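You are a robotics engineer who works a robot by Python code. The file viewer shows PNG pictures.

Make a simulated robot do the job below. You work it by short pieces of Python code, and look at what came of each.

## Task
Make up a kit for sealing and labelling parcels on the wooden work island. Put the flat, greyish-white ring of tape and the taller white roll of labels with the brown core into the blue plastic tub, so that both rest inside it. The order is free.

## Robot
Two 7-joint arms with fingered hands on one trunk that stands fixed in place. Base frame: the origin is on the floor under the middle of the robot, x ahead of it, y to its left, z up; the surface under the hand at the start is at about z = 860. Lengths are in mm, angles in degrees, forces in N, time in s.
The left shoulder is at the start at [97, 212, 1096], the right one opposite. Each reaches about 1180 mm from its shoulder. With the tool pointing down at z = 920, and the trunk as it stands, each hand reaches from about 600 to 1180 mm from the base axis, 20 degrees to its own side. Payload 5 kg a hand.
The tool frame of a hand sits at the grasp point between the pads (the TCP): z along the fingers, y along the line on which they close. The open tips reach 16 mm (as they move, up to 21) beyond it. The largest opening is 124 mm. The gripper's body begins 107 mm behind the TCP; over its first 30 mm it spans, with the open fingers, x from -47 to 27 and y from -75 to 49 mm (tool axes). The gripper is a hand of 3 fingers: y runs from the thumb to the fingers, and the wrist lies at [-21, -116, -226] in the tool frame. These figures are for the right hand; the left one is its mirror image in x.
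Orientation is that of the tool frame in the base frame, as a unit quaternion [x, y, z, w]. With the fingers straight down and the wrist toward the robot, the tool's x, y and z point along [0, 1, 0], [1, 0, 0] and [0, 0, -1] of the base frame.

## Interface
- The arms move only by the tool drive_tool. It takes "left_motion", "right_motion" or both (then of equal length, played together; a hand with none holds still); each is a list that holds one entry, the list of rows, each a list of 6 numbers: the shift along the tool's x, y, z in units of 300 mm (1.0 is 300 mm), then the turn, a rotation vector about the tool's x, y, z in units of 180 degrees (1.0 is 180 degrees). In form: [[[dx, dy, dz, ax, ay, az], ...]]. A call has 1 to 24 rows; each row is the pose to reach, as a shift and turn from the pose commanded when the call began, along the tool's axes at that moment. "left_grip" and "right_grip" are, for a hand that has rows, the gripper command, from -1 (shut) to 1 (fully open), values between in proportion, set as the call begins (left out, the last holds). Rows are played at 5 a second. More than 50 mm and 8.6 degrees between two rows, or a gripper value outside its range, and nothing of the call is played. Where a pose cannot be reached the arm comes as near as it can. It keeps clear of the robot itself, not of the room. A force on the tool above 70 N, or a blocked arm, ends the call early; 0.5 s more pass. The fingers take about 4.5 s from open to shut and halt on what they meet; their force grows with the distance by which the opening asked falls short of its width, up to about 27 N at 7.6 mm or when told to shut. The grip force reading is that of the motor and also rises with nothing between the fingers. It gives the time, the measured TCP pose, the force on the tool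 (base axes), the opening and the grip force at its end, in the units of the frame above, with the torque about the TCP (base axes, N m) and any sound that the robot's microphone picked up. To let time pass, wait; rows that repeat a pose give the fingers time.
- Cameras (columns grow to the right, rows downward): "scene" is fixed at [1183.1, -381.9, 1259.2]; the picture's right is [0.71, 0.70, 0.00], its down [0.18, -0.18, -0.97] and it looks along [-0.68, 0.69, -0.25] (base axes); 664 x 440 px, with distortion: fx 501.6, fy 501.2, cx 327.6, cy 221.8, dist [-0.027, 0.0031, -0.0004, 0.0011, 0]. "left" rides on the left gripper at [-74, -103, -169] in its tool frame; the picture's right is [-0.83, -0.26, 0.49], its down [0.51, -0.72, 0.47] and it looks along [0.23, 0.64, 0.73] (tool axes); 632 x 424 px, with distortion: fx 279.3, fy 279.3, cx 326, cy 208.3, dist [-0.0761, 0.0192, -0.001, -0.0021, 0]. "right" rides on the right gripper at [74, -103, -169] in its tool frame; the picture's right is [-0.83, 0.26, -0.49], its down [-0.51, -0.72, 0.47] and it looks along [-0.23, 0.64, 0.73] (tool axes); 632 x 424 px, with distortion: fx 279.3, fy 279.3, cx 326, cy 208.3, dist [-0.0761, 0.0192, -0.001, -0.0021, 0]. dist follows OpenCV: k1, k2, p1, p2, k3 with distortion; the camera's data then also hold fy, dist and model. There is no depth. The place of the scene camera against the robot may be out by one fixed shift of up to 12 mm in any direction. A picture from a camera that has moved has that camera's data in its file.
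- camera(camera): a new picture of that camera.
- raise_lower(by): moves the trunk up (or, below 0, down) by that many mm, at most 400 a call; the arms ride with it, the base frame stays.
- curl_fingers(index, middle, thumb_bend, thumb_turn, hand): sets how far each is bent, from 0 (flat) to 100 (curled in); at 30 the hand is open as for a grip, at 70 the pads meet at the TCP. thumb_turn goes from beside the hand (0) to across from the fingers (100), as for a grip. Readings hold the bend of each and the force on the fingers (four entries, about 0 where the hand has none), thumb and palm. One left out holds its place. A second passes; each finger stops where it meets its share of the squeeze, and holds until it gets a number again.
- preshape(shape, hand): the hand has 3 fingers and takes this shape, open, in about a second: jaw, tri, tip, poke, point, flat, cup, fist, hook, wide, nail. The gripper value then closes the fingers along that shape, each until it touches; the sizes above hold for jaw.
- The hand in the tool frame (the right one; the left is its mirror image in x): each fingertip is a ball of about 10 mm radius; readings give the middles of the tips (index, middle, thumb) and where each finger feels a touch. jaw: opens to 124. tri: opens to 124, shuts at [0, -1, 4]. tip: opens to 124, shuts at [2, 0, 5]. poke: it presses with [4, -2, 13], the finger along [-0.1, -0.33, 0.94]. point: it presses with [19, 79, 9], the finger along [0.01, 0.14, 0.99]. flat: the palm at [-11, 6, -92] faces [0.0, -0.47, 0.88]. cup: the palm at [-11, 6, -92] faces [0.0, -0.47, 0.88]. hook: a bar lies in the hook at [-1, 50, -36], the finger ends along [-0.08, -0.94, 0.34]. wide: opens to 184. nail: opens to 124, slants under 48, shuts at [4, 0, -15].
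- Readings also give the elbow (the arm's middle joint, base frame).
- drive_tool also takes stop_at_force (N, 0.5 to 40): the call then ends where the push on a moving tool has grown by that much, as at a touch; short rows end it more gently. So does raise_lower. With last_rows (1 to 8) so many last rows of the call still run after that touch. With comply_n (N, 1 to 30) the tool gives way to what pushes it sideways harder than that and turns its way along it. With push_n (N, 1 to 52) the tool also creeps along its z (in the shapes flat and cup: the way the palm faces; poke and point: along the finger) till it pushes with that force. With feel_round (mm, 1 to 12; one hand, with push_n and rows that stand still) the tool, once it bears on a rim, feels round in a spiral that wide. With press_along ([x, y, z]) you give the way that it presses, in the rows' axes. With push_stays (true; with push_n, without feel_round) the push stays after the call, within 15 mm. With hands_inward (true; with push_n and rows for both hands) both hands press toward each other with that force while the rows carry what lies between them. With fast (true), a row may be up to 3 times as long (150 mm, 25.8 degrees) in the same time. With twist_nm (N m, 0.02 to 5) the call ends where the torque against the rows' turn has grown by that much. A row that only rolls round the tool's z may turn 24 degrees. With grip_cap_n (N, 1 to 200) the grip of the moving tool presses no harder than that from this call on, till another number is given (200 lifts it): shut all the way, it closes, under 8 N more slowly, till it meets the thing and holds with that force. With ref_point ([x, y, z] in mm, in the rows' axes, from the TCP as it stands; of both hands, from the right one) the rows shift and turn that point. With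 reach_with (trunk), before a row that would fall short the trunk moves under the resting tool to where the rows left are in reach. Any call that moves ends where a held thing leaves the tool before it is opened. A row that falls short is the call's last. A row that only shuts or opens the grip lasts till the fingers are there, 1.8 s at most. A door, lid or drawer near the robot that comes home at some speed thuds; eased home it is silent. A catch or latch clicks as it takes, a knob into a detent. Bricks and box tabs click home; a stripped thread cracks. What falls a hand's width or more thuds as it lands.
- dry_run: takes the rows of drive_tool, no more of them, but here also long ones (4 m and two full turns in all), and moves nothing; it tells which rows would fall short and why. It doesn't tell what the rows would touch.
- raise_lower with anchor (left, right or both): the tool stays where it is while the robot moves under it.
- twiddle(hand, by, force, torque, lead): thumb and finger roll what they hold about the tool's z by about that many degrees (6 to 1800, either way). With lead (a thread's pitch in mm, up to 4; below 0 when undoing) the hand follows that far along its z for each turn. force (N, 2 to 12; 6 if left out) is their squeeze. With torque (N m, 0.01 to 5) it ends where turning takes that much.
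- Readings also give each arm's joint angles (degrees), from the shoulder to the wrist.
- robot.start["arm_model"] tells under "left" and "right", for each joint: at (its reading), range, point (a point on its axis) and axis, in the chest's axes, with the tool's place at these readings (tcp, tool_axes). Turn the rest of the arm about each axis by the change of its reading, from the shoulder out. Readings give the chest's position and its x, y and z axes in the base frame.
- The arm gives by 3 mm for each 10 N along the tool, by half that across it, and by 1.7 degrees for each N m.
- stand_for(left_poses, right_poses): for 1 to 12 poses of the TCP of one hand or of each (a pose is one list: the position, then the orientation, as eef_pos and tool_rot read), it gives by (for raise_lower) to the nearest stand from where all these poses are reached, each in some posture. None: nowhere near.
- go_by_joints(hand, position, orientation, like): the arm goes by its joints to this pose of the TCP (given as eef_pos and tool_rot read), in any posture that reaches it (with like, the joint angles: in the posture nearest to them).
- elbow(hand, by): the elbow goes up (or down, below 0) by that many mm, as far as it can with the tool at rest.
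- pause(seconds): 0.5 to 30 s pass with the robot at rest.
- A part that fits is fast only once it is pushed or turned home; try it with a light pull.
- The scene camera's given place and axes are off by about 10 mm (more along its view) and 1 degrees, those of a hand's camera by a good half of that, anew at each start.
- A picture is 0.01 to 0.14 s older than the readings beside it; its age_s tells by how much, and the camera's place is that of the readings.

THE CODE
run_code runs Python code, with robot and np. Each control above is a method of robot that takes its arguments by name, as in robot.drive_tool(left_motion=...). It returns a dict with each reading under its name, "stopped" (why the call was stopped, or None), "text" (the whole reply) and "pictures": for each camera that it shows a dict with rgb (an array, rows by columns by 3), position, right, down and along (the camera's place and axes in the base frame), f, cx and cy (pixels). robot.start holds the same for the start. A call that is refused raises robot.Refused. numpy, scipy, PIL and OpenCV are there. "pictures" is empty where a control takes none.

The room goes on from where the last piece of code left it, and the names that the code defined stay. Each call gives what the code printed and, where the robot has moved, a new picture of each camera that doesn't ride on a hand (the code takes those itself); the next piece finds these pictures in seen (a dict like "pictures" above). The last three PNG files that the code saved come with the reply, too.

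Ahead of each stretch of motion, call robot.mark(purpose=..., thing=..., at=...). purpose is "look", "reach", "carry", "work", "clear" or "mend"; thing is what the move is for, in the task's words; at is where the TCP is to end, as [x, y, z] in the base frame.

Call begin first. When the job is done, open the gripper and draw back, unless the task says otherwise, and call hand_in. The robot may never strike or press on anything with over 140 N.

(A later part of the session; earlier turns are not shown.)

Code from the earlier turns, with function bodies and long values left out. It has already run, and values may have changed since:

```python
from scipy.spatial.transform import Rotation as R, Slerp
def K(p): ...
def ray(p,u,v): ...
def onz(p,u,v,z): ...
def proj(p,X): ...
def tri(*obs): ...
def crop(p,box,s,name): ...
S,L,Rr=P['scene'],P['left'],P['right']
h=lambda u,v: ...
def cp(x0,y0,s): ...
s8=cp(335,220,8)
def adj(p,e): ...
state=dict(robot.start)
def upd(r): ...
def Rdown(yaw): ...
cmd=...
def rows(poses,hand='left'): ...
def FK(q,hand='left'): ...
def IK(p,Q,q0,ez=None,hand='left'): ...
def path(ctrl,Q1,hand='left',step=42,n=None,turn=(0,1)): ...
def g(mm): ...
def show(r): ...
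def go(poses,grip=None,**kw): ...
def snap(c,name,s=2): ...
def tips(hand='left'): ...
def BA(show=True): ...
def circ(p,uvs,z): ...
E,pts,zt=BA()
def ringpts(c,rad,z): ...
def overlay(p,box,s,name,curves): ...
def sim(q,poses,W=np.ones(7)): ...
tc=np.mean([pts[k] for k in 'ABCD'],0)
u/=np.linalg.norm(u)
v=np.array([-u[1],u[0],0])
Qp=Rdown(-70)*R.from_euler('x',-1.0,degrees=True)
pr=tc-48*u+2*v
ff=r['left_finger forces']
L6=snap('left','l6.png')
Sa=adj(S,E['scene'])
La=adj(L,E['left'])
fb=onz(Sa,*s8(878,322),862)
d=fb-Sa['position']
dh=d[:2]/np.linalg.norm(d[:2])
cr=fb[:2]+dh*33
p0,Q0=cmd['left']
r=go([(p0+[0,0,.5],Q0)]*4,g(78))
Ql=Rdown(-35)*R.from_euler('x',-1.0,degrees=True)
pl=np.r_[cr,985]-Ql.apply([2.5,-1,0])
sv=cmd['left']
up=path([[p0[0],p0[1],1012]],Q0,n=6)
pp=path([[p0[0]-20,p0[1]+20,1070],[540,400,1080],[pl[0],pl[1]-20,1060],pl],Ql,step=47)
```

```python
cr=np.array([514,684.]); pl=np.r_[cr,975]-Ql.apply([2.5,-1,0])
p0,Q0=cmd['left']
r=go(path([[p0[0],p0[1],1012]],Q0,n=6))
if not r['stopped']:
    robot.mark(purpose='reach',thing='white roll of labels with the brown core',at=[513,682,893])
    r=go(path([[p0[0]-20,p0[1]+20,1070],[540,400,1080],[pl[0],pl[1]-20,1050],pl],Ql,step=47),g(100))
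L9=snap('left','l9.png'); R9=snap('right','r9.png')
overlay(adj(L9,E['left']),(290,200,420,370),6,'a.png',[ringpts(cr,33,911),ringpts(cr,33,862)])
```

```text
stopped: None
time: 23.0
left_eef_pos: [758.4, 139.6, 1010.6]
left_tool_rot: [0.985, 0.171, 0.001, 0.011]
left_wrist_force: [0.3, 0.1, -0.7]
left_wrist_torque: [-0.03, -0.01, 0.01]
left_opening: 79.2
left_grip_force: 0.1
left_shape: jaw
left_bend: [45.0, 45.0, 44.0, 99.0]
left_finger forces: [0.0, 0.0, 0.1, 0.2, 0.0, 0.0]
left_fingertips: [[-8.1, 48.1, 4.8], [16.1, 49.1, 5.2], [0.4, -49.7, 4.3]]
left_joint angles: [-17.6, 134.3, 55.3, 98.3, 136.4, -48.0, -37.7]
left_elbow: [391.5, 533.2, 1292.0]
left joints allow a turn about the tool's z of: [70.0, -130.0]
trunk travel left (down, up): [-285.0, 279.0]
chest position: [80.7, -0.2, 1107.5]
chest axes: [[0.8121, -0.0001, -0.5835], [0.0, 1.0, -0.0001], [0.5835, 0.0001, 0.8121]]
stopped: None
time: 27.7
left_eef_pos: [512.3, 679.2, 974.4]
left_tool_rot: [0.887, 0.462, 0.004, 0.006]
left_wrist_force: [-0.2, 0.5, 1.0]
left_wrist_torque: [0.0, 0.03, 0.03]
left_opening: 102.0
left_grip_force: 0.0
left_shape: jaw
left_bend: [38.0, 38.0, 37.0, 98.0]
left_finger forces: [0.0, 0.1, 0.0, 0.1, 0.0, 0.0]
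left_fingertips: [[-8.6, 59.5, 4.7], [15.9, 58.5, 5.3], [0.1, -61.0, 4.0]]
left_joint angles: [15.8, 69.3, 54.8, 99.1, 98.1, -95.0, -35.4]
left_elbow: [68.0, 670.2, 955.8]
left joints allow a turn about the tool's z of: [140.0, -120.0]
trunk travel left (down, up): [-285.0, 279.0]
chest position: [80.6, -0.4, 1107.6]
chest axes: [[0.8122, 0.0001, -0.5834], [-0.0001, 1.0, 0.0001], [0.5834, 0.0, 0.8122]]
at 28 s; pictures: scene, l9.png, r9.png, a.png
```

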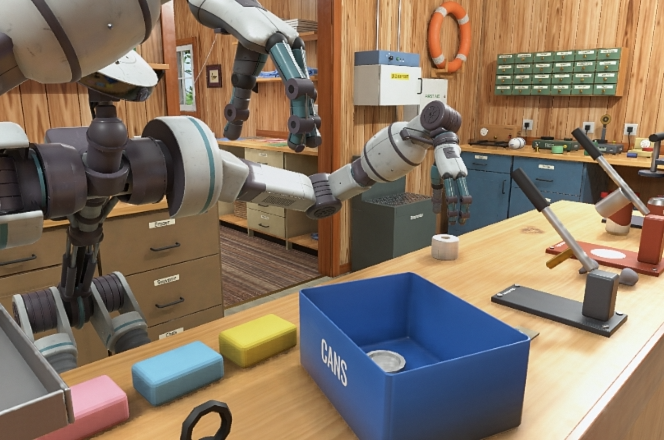

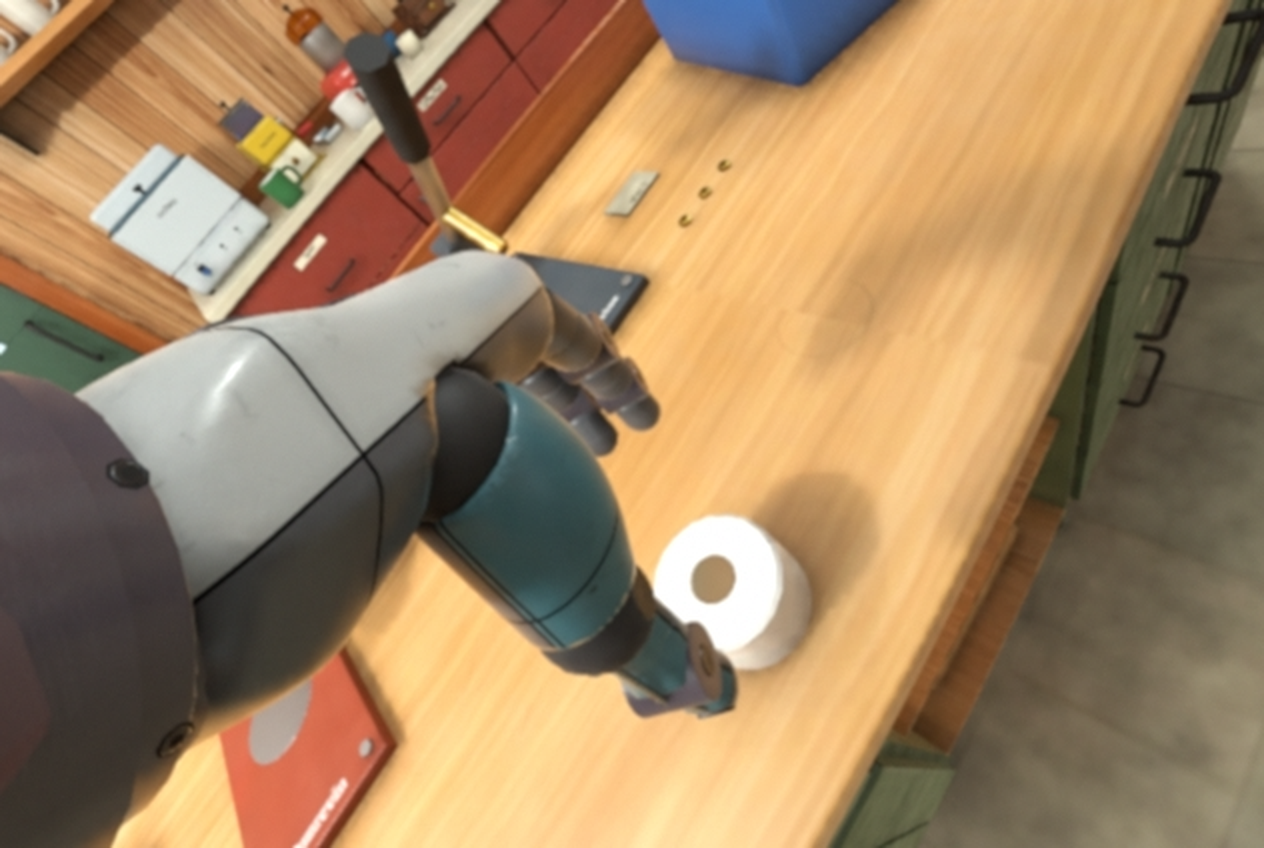

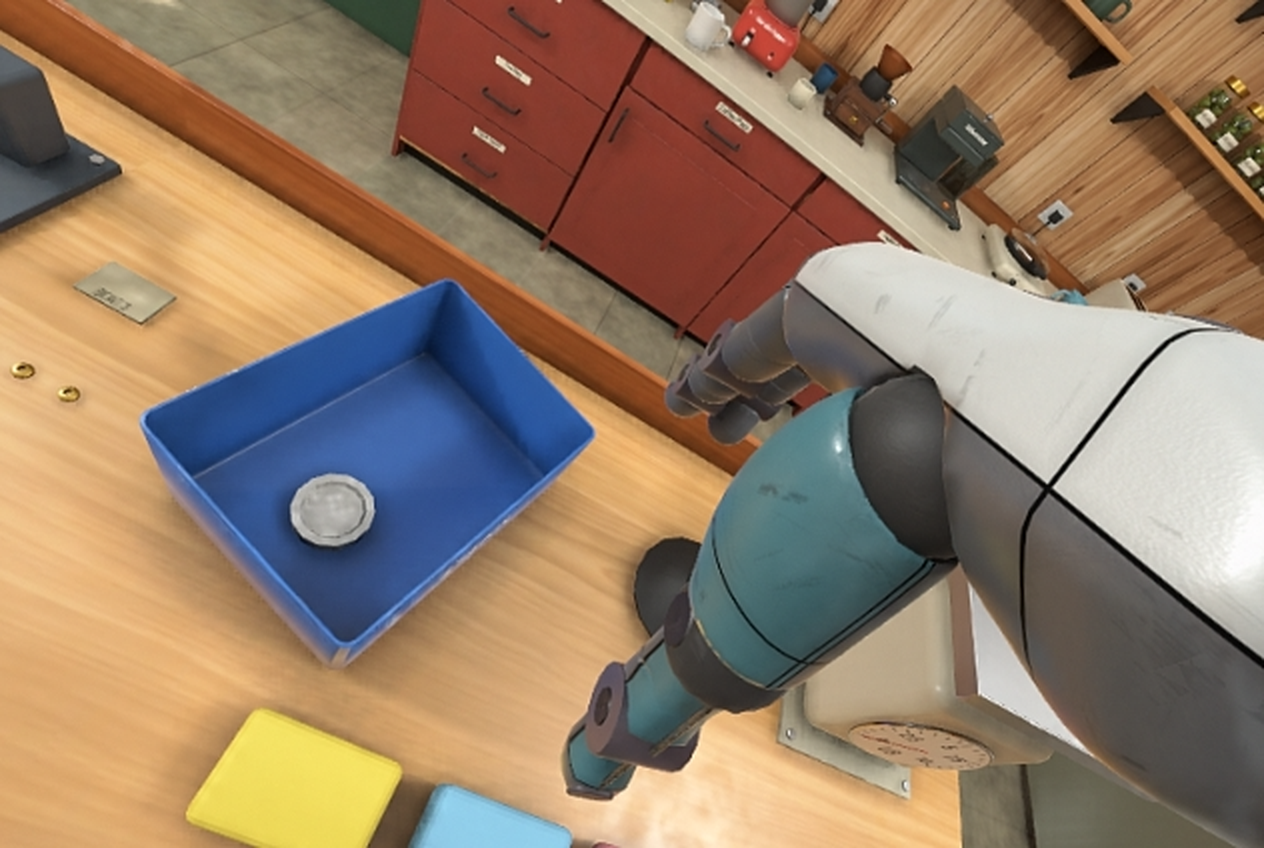

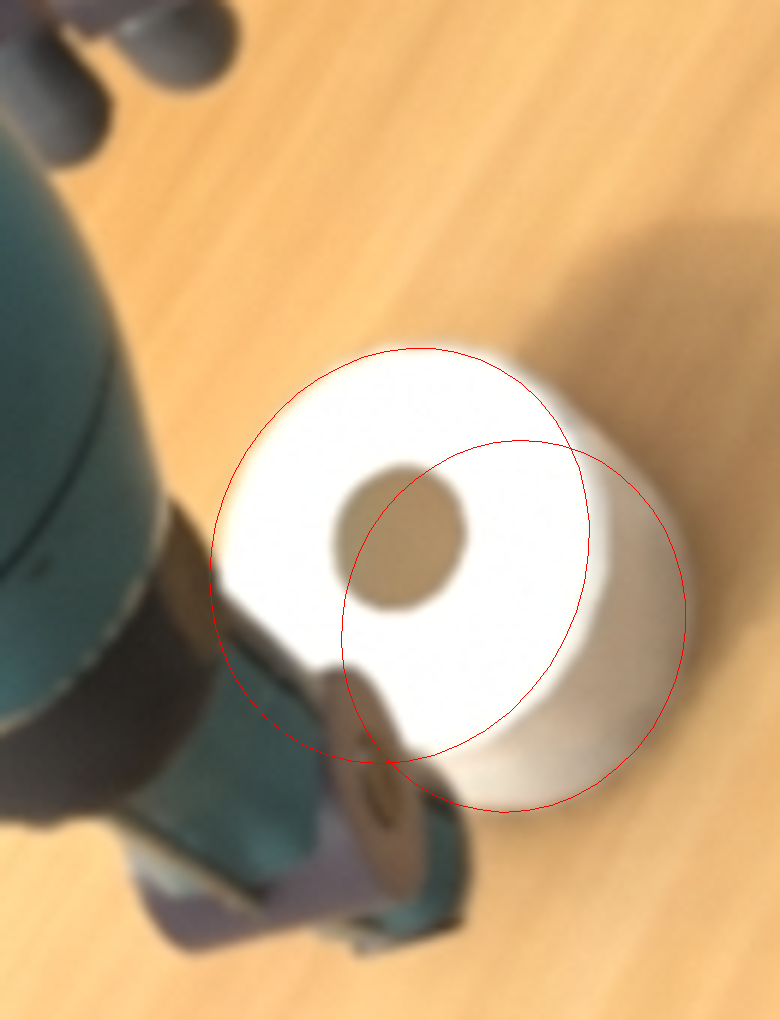

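```python
cr=np.array([513.5,682.5]); pg=np.r_[cr,897]-Ql.apply([2.5,-1,0])+[0,1.5,0]
def whitefrac(p):
    q=adj(p,E['left']); X=ringpts(cr,25,910); uv=proj(q,X); uv=uv[np.argsort(-(uv[:,0]-.7*uv[:,1]))[:14]]
    return np.mean([p['rgb'][int(round(b)),int(round(a))][2]>190 for a,b in uv])
print(whitefrac(L9))
r=go(path([[pg[0],pg[1],933]],Ql,n=3))
La=robot.camera(camera='left')['pictures']['left']; w=whitefrac(La); print('white',w)
if w>.9 and not r['stopped']:
    r=go(path([pg],Ql,n=4),stop_at_force=4)
L10=snap('left','l10.png')
overlay(adj(L10,E['left']),(270,180,420,370),5,'a.png',[ringpts(cr,33,910),ringpts(cr,33,862)])
```

```text
1.0
stopped: None
time: 28.7
left_eef_pos: [510.2, 678.2, 932.3]
left_tool_rot: [0.887, 0.462, 0.004, 0.005]
left_wrist_force: [0.0, 0.2, -0.2]
left_wrist_torque: [-0.01, 0.0, -0.03]
left_opening: 102.0
left_grip_force: 0.1
left_shape: jaw
left_bend: [38.0, 38.0, 37.0, 98.0]
left_finger forces: [0.0, 0.1, 0.1, 0.0, 0.1, 0.0]
left_fingertips: [[-8.6, 59.5, 4.7], [15.9, 58.5, 5.3], [0.1, -61.0, 4.0]]
left_joint angles: [14.9, 66.1, 53.2, 100.2, 95.9, -93.1, -37.4]
left_elbow: [59.6, 664.1, 933.0]
left joints allow a turn about the tool's z of: [140.0, -120.0]
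trunk travel left (down, up): [-285.0, 279.0]
chest position: [80.7, -0.3, 1107.6]
chest axes: [[0.8122, 0.0, -0.5834], [0.0, 1.0, 0.0], [0.5834, 0.0, 0.8122]]
white 1.0
stopped: None
time: 30.6
left_eef_pos: [513.7, 683.9, 897.6]
left_tool_rot: [0.886, 0.463, 0.006, 0.009]
left_wrist_force: [-0.4, 0.3, 0.2]
left_wrist_torque: [-0.01, 0.01, -0.01]
left_opening: 102.0
left_grip_force: 0.0
left_shape: jaw
left_bend: [38.0, 38.0, 37.0, 98.0]
left_finger forces: [0.1, 0.0, 0.0, 0.0, 0.0, 0.0]
left_fingertips: [[-8.6, 59.5, 4.7], [15.9, 58.5, 5.3], [0.1, -61.0, 4.0]]
left_joint angles: [14.5, 64.0, 51.2, 99.7, 94.7, -90.9, -39.8]
left_elbow: [49.9, 654.1, 915.1]
left joints allow a turn about the tool's z of: [140.0, -130.0]
trunk travel left (down, up): [-285.0, 279.0]
chest position: [80.7, -0.2, 1107.6]
chest axes: [[0.8121, -0.0001, -0.5834], [0.0, 1.0, -0.0001], [0.5834, 0.0001, 0.8121]]
at 31 s; pictures: scene, l10.png, a.png
```

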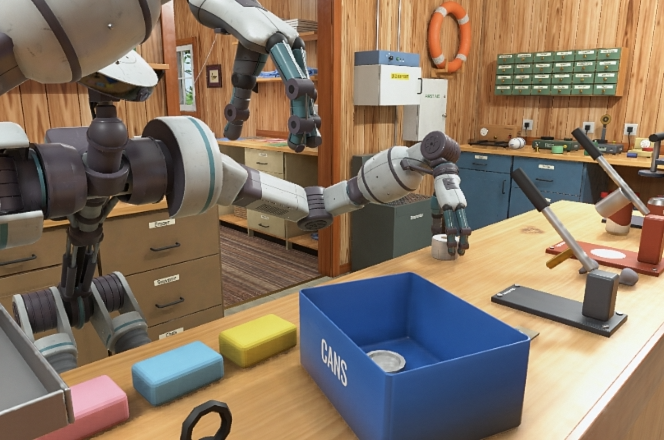

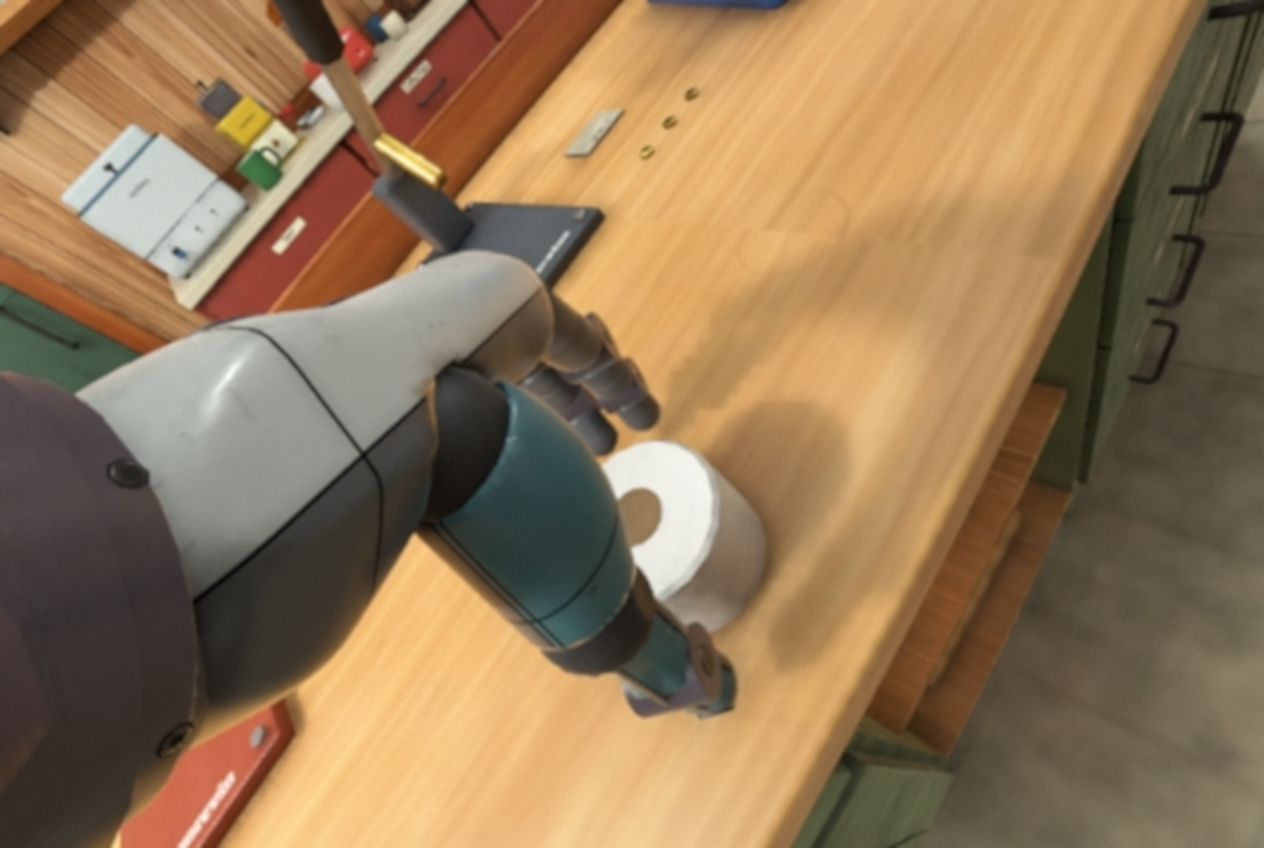

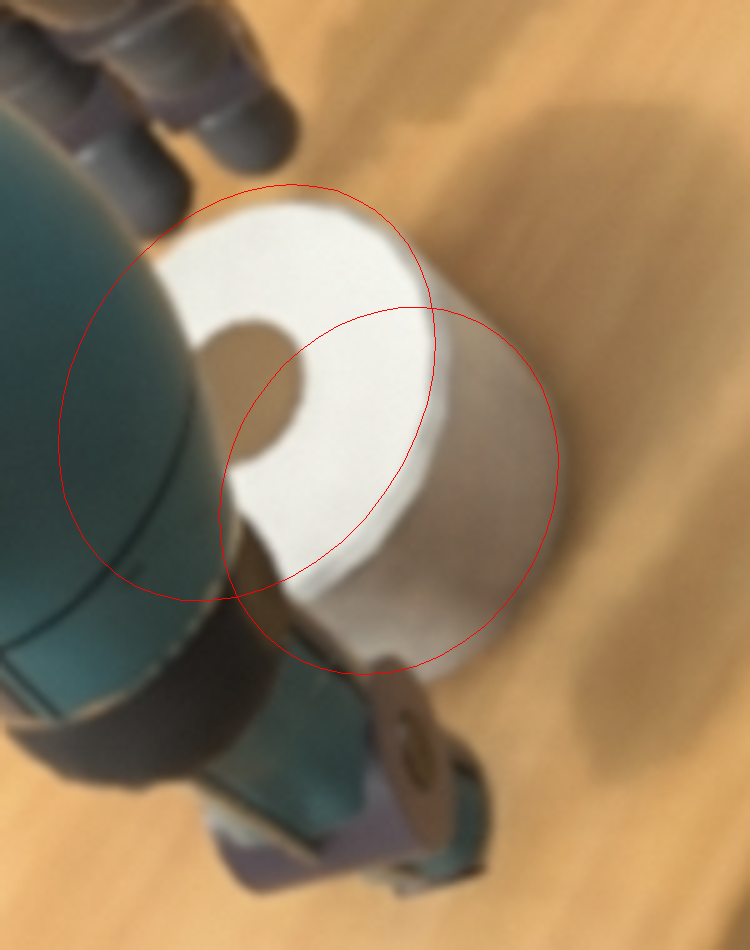

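```python
p0,Q0=cmd['left']
r=go([(p0+[-2,-2,-2],Q0)]*9,-1,grip_cap_n=15)
L11=snap('left','l11.png')
print('ring in tub',onz(adj(R9,E['right']),*h(333,509),881))
pq=tc+38*u+6*v; print(pq)
p0,Q0=cmd['left']
pp=path([[p0[0],p0[1],1050],[560,400,1090],[pq[0]-20,pq[1]+20,1095],[pq[0],pq[1],1035]],Qp,n=24)
for (p,Q),o in zip(pp,sim(state['left_joint angles'],pp)): print(p,*o,round(np.linalg.norm((o[2]-pts['lever'])[:2])),round(np.linalg.norm((p-pts['lever'])[:2])))
print(max(np.linalg.norm(a[0]-b[0]) for a,b in zip(pp,pp[1:])))
print(robot.dry_run(left_motion=[rows(pp[1:]+[(np.r_[pq[:2],898],Qp)])])['text'])
```

```text
stopped: None
time: 32.8
left_eef_pos: [512.4, 681.5, 894.7]
left_tool_rot: [0.886, 0.463, 0.006, 0.009]
left_wrist_force: [-0.4, -0.2, -1.1]
left_mean force: [-0.15, -0.1, 0.15]
left_wrist_torque: [0.04, 0.0, 0.0]
left_opening: 61.0
left_grip_force: 15.2
left_shape: jaw
left_bend: [53.0, 53.0, 47.0, 100.0]
left_finger forces: [3.6, 2.0, 0.0, 0.0, 5.9, 0.0]
left_fingertips: [[-7.9, 34.9, 5.2], [16.5, 34.8, 5.7], [-0.6, -46.9, 4.3]]
left_touch: [[-4.7, 28.5, 5.3], [13.9, 26.9, 5.0], [1.5, -38.9, 3.9]]
left_joint angles: [14.4, 63.6, 51.4, 100.2, 94.5, -91.0, -39.7]
left_elbow: [50.3, 652.9, 912.0]
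left joints allow a turn about the tool's z of: [140.0, -130.0]
trunk travel left (down, up): [-285.0, 279.0]
chest position: [80.7, -0.3, 1107.6]
chest axes: [[0.8122, 0.0, -0.5834], [0.0, 1.0, 0.0], [0.5834, 0.0, 0.8122]]
ring in tub [757.2 144.1 881. ]
[841.3 114.6 981.1]
[510.9 679.3 898.8] [ 14.3  63.9  51.6 100.4  94.7 -91.5 -39.4] [ 50.2 653.3 915.1] [ 425.4  765.7 1122.2] 387 269
[511.1 678.4 909.6] [ 14.7  64.7  51.9 100.2  95.5 -92.2 -39.2] [ 53.3 655.9 920.7] [ 426.3  765.6 1133. ] 386 268
[511.8 674.7 926.5] [ 15.2  65.9  52.3 100.2  96.6 -93.1 -38.7] [ 58.1 659.7 929.5] [ 428.3  763.1 1149.9] 383 266
[514.  665.5 947.5] [ 15.9  67.5  52.5 100.6  98.2 -94.  -37.5] [ 64.4 664.4 941.2] [ 432.2  755.4 1171. ] 375 259
[518.4 649.  969.9] [ 16.7  69.5  52.2 101.6 100.1 -94.3 -35.8] [ 71.9 669.4 955.4] [ 438.7  740.8 1193.4] 362 248
[525.7 625.2 991.2] [ 17.6  71.8  51.1 103.1 102.2 -93.7 -33.6] [ 80.3 674.7 972.3] [ 448.5  719.1 1214.7] 342 233
[ 536.1  595.4 1010. ] [ 18.5  74.7  49.3 104.9 104.7 -92.  -31.3] [ 89.6 680.  993.3] [ 461.7  691.7 1233.4] 318 215
[ 549.3  561.4 1026. ] [ 19.1  78.2  46.8 106.6 107.4 -89.  -29.1] [ 100.   685.1 1020. ] [ 478.2  660.  1249.4] 290 197
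[ 565.3  524.4 1039.2] [ 19.4  82.8  43.7 108.  110.5 -84.6 -27.5] [ 111.8  689.1 1054.4] [ 497.6  625.4 1262.7] 260 182
[ 583.6  485.4 1050.1] [ 18.9  88.4  40.6 108.9 114.1 -79.  -26.8] [ 125.9  690.3 1097.7] [ 519.7  588.8 1273.5] 229 174
[ 604.1  445.5 1058.7] [ 17.1  95.   38.3 109.3 118.4 -72.7 -27. ] [ 144.   686.  1147.7] [ 544.1  551.2 1282.2] 202 175
[ 626.3  405.3 1065.3] [ 14.1 102.   37.5 109.  123.  -66.5 -28.1] [ 168.   674.8 1197.8] [ 570.4  513.3 1288.8] 179 186
[ 649.8  365.7 1070.1] [ 10.1 108.6  38.4 107.9 127.3 -61.4 -29.6] [ 197.5  657.7 1240.6] [ 598.   475.7 1293.5] 165 207
[ 674.2  327.2 1073.1] [  5.8 114.6  40.2 106.2 131.2 -57.6 -31.3] [ 230.7  636.6 1273.4] [ 626.6  439.  1296.6] 162 233
[ 698.9  290.3 1074.6] [  1.6 120.1  42.5 103.9 134.4 -54.9 -33. ] [ 265.   613.3 1296.9] [ 655.4  403.9 1298. ] 171 263
[ 723.5  255.7 1074.6] [ -2.4 125.   44.8 101.  137.2 -53.1 -34.8] [ 298.8  589.  1312.4] [ 684.   370.7 1298. ] 188 294
[ 747.5  223.8 1073.1] [ -6.  129.4  47.1  97.8 139.5 -52.1 -36.6] [ 330.6  564.6 1321.4] [ 711.8  340.  1296.5] 211 325
[ 770.1  195.1 1070.2] [ -9.3 133.3  49.2  94.4 141.3 -51.6 -38.3] [ 359.7  540.9 1325.2] [ 737.9  312.4 1293.6] 236 354
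[ 790.9  170.1 1065.9] [-12.3 136.8  50.9  91.  142.8 -51.6 -40.1] [ 385.3  518.8 1325.2] [ 761.9  288.2 1289.4] 261 381
[ 809.   149.2 1060.3] [-14.9 139.7  52.4  87.8 143.9 -51.7 -41.7] [ 406.9  499.3 1322.3] [ 782.8  267.9 1283.7] 283 404
[ 823.8  132.8 1053.4] [-17.1 142.   53.5  85.1 144.7 -51.9 -43.1] [ 424.1  483.3 1317.8] [ 799.8  252.  1276.9] 302 423
[ 834.4  121.6 1045.6] [-18.8 143.6  54.2  83.1 145.2 -51.9 -44.2] [ 436.5  472.  1312.7] [ 812.1  241.2 1269. ] 315 436
[ 839.9  116.  1038.2] [-19.9 144.4  54.6  82.2 145.4 -51.8 -45. ] [ 443.4  466.4 1308.3] [ 818.7  235.7 1261.7] 321 443
[ 841.3  114.6 1035. ] [-20.2 144.5  54.7  82.  145.4 -51.7 -45.3] [ 445.3  465.2 1306.6] [ 820.4  234.4 1258.4] 323 445
46.34169424132846
every row is in reach
left fingertips at the last pose, as now bent (base frame): [[849.0, 82.0, 897.0], [872.0, 90.0, 897.0], [828.0, 161.0, 896.0]]
at 33 s; pictures: scene, l11.png
```

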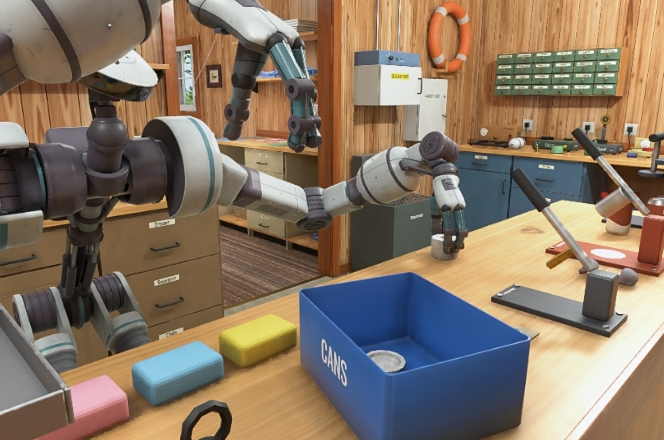

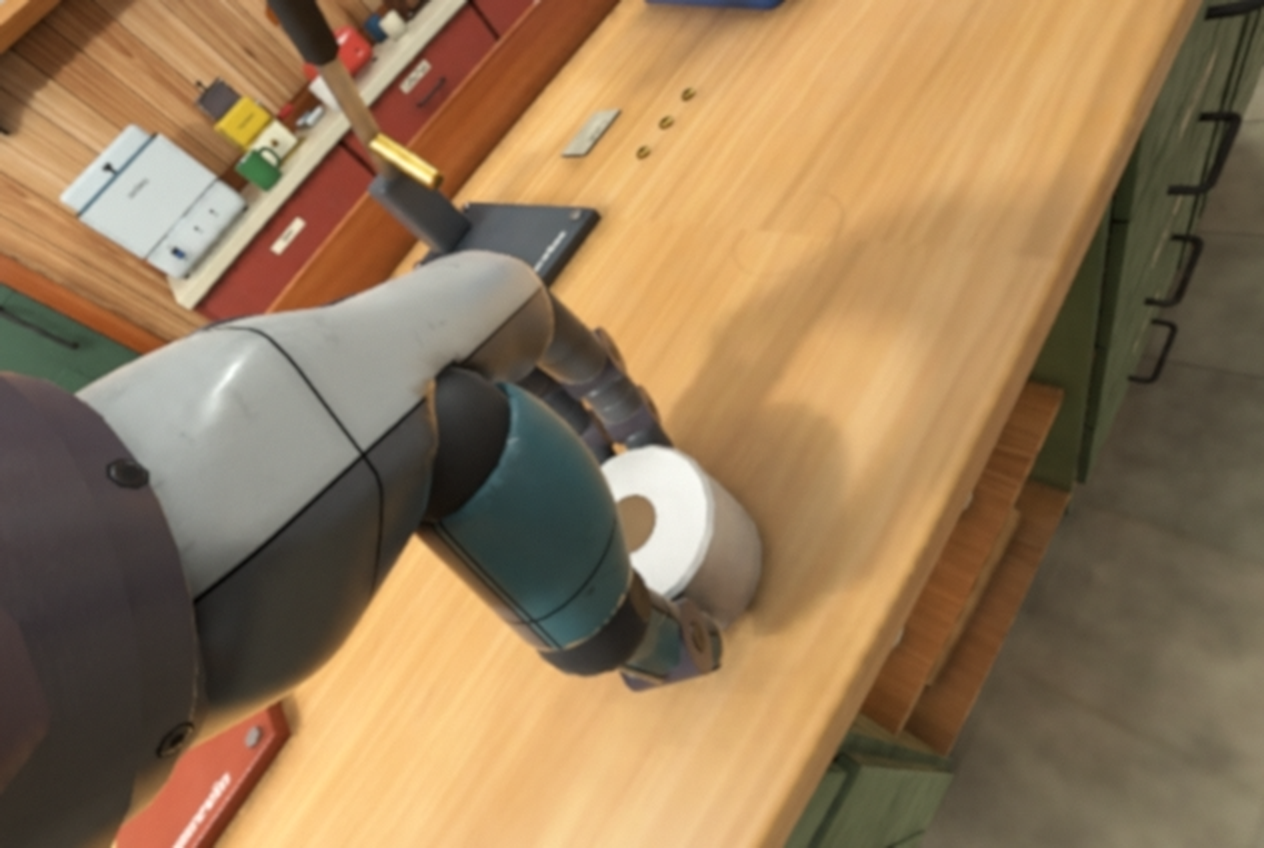

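```python
robot.mark(purpose='carry',thing='white roll of labels with the brown core',at=[841,115,899])
r=go(pp)
L12=snap('left','l12.png'); R12=snap('right','r12.png')
```

```text
stopped: None
time: 38.0
left_eef_pos: [843.9, 116.4, 1039.3]
left_tool_rot: [0.984, 0.177, 0.002, 0.009]
left_wrist_force: [-0.3, -0.1, -1.3]
left_wrist_torque: [-0.01, -0.03, -0.05]
left_opening: 57.0
left_grip_force: 14.7
left_shape: jaw
left_bend: [54.0, 54.0, 51.0, 100.0]
left_finger forces: [9.1, 5.8, 0.1, 0.0, 14.7, 0.0]
left_fingertips: [[-8.5, 35.1, 4.3], [15.0, 34.5, 4.7], [-0.1, -45.8, 2.3]]
left_touch: [[-6.0, 27.9, 5.1], [14.0, 26.5, 5.2], [1.7, -38.2, 3.8]]
left_joint angles: [-26.6, 141.6, 66.0, 81.5, 134.9, -56.0, -38.9]
left_elbow: [454.5, 483.7, 1266.5]
left joints allow a turn about the tool's z of: [30.0, -100.0]
trunk travel left (down, up): [-285.0, 279.0]
chest position: [80.7, -0.2, 1107.4]
chest axes: [[0.8121, -0.0001, -0.5835], [0.0001, 1.0, -0.0001], [0.5835, 0.0, 0.8121]]
at 38 s; pictures: scene, l12.png, r12.png
```

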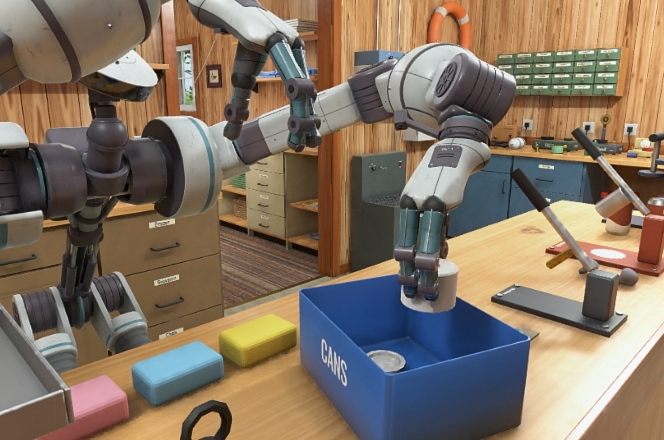

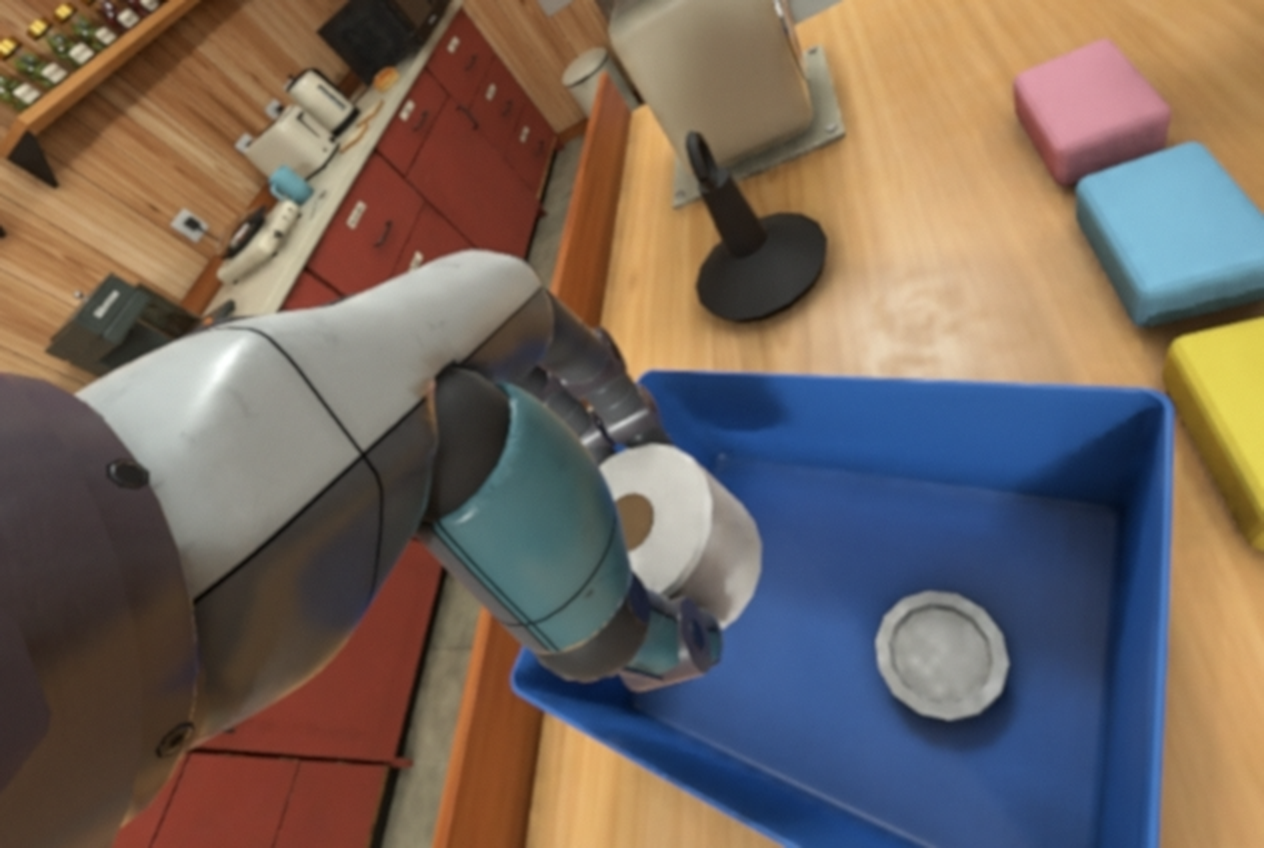

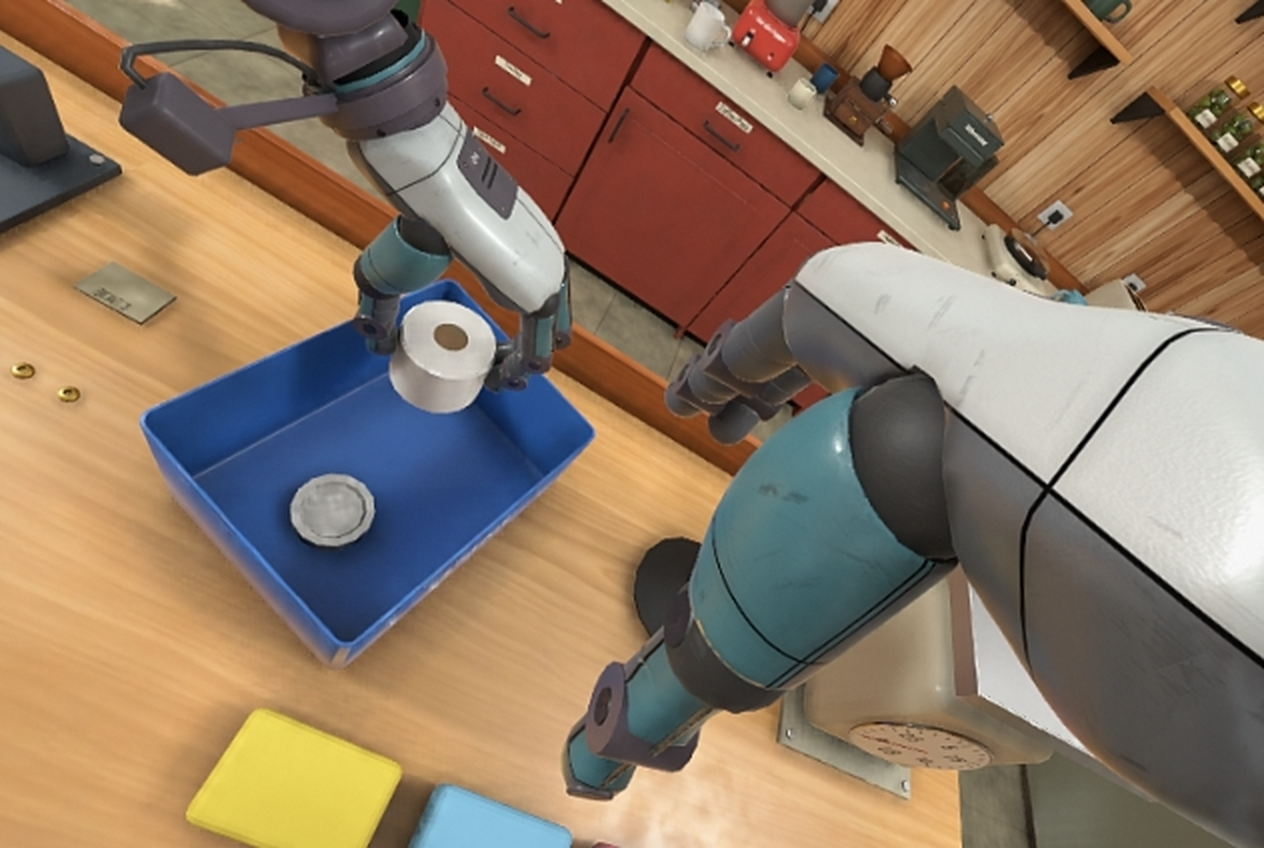

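```python
pq=tc+35*u+6*v; Q0=cmd['left'][1]
r=go(path([[pq[0],pq[1],910]],Q0,n=7))
if not r['stopped'] and np.linalg.norm(r['left_wrist_force'])<3.5:
    p0,Q0=cmd['left']
    r=go([(np.array([p0[0],p0[1],z]),Q0) for z in (906,903,900.5,898.5,896.5,894.5,892.5,890.5)],stop_at_force=3)
L13=snap('left','l13.png'); R13=snap('right','r13.png')
```

```text
stopped: None
time: 39.7
left_eef_pos: [839.9, 116.0, 908.8]
left_tool_rot: [0.984, 0.177, 0.002, 0.01]
left_wrist_force: [0.9, 0.2, -2.0]
left_wrist_torque: [0.01, 0.01, 0.03]
left_opening: 57.0
left_grip_force: 14.9
left_shape: jaw
left_bend: [54.0, 54.0, 51.0, 100.0]
left_finger forces: [9.0, 5.7, 0.0, 0.0, 14.6, 0.1]
left_fingertips: [[-7.7, 36.1, 5.4], [16.0, 35.0, 5.4], [-0.5, -45.6, 2.8]]
left_touch: [[-6.2, 27.8, 4.9], [14.1, 27.1, 5.5], [1.4, -38.7, 3.6]]
left_joint angles: [-34.1, 140.0, 63.2, 86.2, 130.8, -46.0, -40.6]
left_elbow: [466.1, 493.1, 1213.4]
left joints allow a turn about the tool's z of: [40.0, -30.0]
trunk travel left (down, up): [-285.0, 279.0]
chest position: [80.9, -0.3, 1107.4]
chest axes: [[0.812, 0.0, -0.5837], [0.0, 1.0, 0.0], [0.5837, 0.0, 0.812]]
stopped: stopped in row 6 (left hand): the force on the tool changed by as much as was asked; the commanded pose now lies on the row's line, as far along as the tool got
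time: 41.4
left_eef_pos: [839.3, 116.5, 898.2]
left_tool_rot: [0.984, 0.178, 0.004, 0.01]
left_wrist_force: [1.6, -0.3, 0.2]
left_wrist_torque: [-0.07, -0.06, 0.0]
left_opening: 57.0
left_grip_force: 14.6
left_shape: jaw
left_bend: [54.0, 54.0, 51.0, 100.0]
left_finger forces: [8.7, 6.2, 0.1, 0.1, 14.7, 0.1]
left_fingertips: [[-7.6, 33.6, 5.6], [15.1, 34.6, 4.7], [0.4, -47.3, 3.3]]
left_touch: [[-6.5, 27.8, 4.2], [14.1, 27.3, 5.5], [0.3, -38.8, 3.9]]
left_joint angles: [-34.9, 139.9, 63.1, 86.3, 130.5, -45.3, -40.9]
left_elbow: [468.6, 496.4, 1208.0]
left joints allow a turn about the tool's z of: [40.0, -30.0]
trunk travel left (down, up): [-285.0, 279.0]
chest position: [80.6, -0.3, 1107.4]
chest axes: [[0.8121, 0.0, -0.5835], [0.0, 1.0, 0.0], [0.5835, 0.0, 0.8121]]
stopped in row 6 (left hand): the force on the tool changed by as much as was asked; the commanded pose now lies on the row's line, as far along as the tool got
at 41 s; pictures: scene, l13.png, r13.png
```

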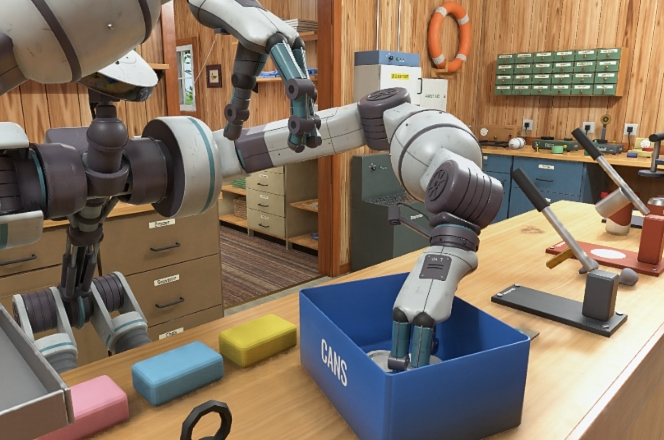

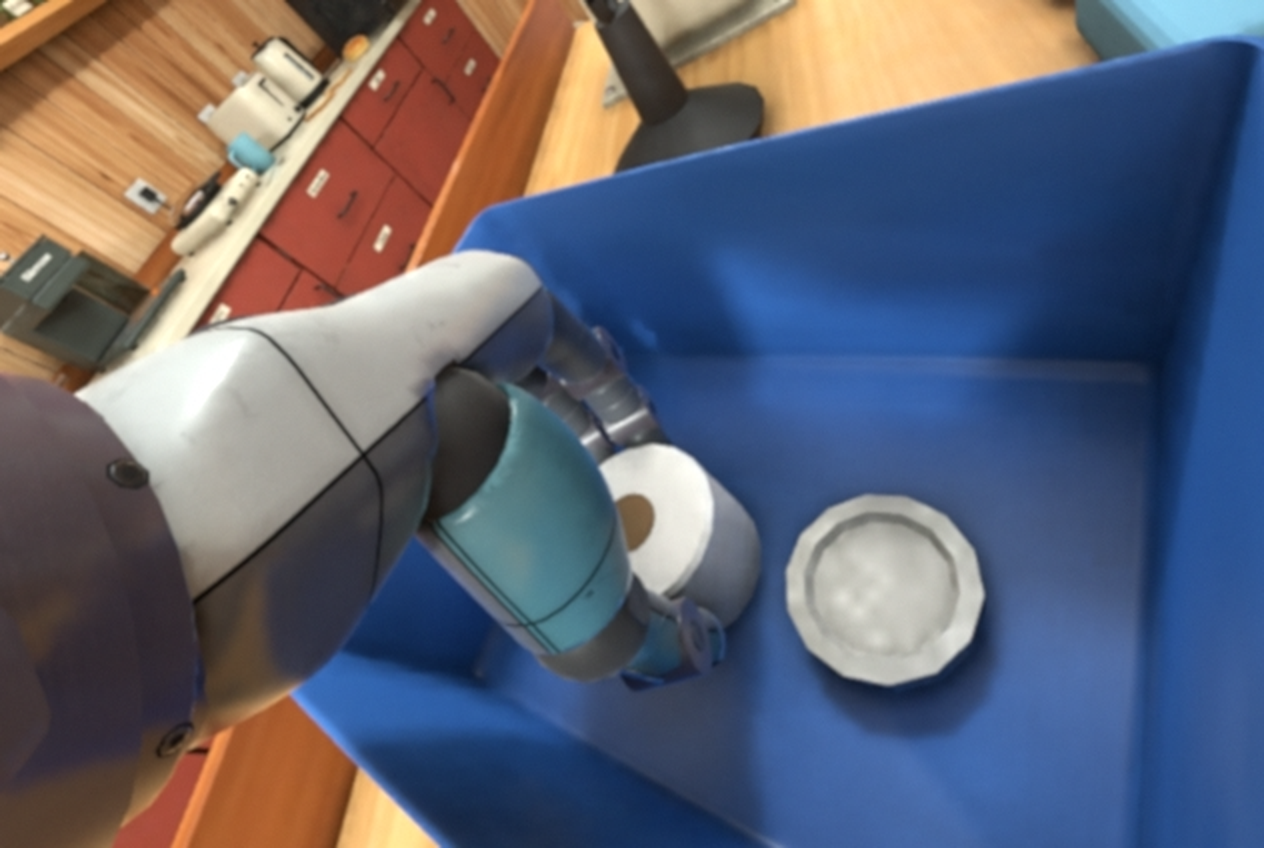

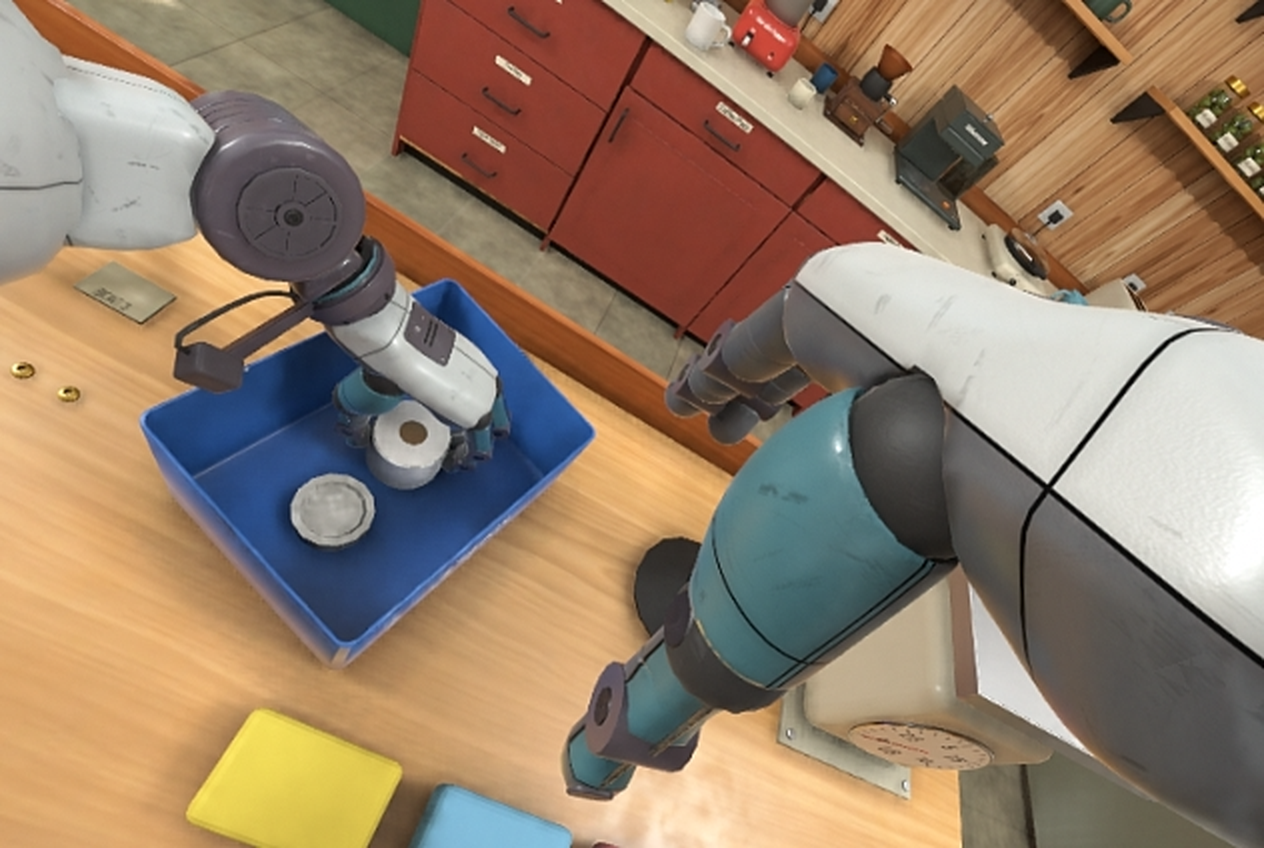

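```python
robot.mark(purpose='clear',thing='white roll of labels with the brown core',at=[720,250,1150])
p0,Q0=cmd['left']
r=go([(p0,Q0)]*5,g(90))
if not r['stopped'] and max(r['left_finger forces'])<1:
    p1=p0+Q0.apply([0,-2,0])
    r=go(path([[p1[0],p1[1],1015]],Q0,n=6))
    if not r['stopped']:
        r=go(path([[p1[0]-10,p1[1]+10,1110],[720,250,1150]],Rdown(-60)),1.0)
L14=snap('left','l14.png'); R14=snap('right','r14.png'); S14=snap('scene','s14.png')
```

```text
stopped: None
time: 43.6
left_eef_pos: [839.3, 116.5, 898.0]
left_tool_rot: [0.984, 0.178, 0.002, 0.01]
left_wrist_force: [0.2, -0.4, -0.3]
left_mean force: [-0.01, -0.07, 0.17]
left_wrist_torque: [0.02, -0.02, -0.01]
left_opening: 88.6
left_grip_force: 0.0
left_shape: jaw
left_bend: [41.0, 41.0, 42.0, 99.0]
left_finger forces: [0.0, 0.0, 0.0, 0.0, 0.0, 0.0]
left_fingertips: [[-8.9, 53.9, 5.0], [16.3, 54.1, 4.6], [0.1, -55.6, 3.6]]
left_joint angles: [-34.9, 140.0, 63.0, 86.3, 130.5, -45.3, -40.9]
left_elbow: [468.6, 496.4, 1208.0]
left joints allow a turn about the tool's z of: [40.0, -30.0]
trunk travel left (down, up): [-285.0, 279.0]
chest position: [80.7, -0.3, 1107.4]
chest axes: [[0.8121, 0.0, -0.5836], [0.0, 1.0, 0.0], [0.5836, 0.0, 0.8121]]
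stopped: None
time: 45.3
left_eef_pos: [837.8, 119.1, 1014.3]
left_tool_rot: [0.985, 0.174, 0.004, 0.011]
left_wrist_force: [0.0, 0.3, 0.2]
left_wrist_torque: [-0.02, 0.01, 0.02]
left_opening: 88.6
left_grip_force: 0.1
left_shape: jaw
left_bend: [41.0, 41.0, 42.0, 99.0]
left_finger forces: [0.1, 0.0, 0.0, 0.1, 0.0, 0.0]
left_fingertips: [[-8.9, 53.9, 5.0], [16.3, 54.1, 4.6], [0.1, -55.6, 3.6]]
left_joint angles: [-27.9, 140.3, 66.0, 83.8, 133.4, -54.1, -39.0]
left_elbow: [451.9, 493.3, 1252.8]
left joints allow a turn about the tool's z of: [30.0, -100.0]
trunk travel left (down, up): [-285.0, 279.0]
chest position: [80.7, -0.3, 1107.4]
chest axes: [[0.812, 0.0, -0.5836], [0.0, 1.0, 0.0], [0.5836, 0.0, 0.812]]
stopped: None
time: 47.6
left_eef_pos: [720.0, 250.1, 1150.6]
left_tool_rot: [0.967, 0.256, 0.002, 0.002]
left_wrist_force: [0.6, 0.4, 0.5]
left_wrist_torque: [0.02, -0.02, -0.01]
left_opening: 122.8
left_grip_force: 0.1
left_shape: jaw
left_bend: [31.0, 30.0, 30.0, 97.0]
left_finger forces: [0.0, 0.0, 0.0, 0.1, 0.0, 0.0]
left_fingertips: [[-8.9, 69.0, 5.1], [15.9, 70.8, 5.1], [0.4, -71.9, 1.8]]
left_joint angles: [-8.9, 123.5, 62.8, 96.9, 130.3, -65.1, -26.1]
left_elbow: [312.9, 594.7, 1291.5]
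left joints allow a turn about the tool's z of: [100.0, -150.0]
trunk travel left (down, up): [-285.0, 279.0]
chest position: [80.7, -0.4, 1107.4]
chest axes: [[0.8121, 0.0002, -0.5836], [-0.0001, 1.0, 0.0001], [0.5836, 0.0, 0.8121]]
at 48 s; pictures: scene, l14.png, r14.png, s14.png
```

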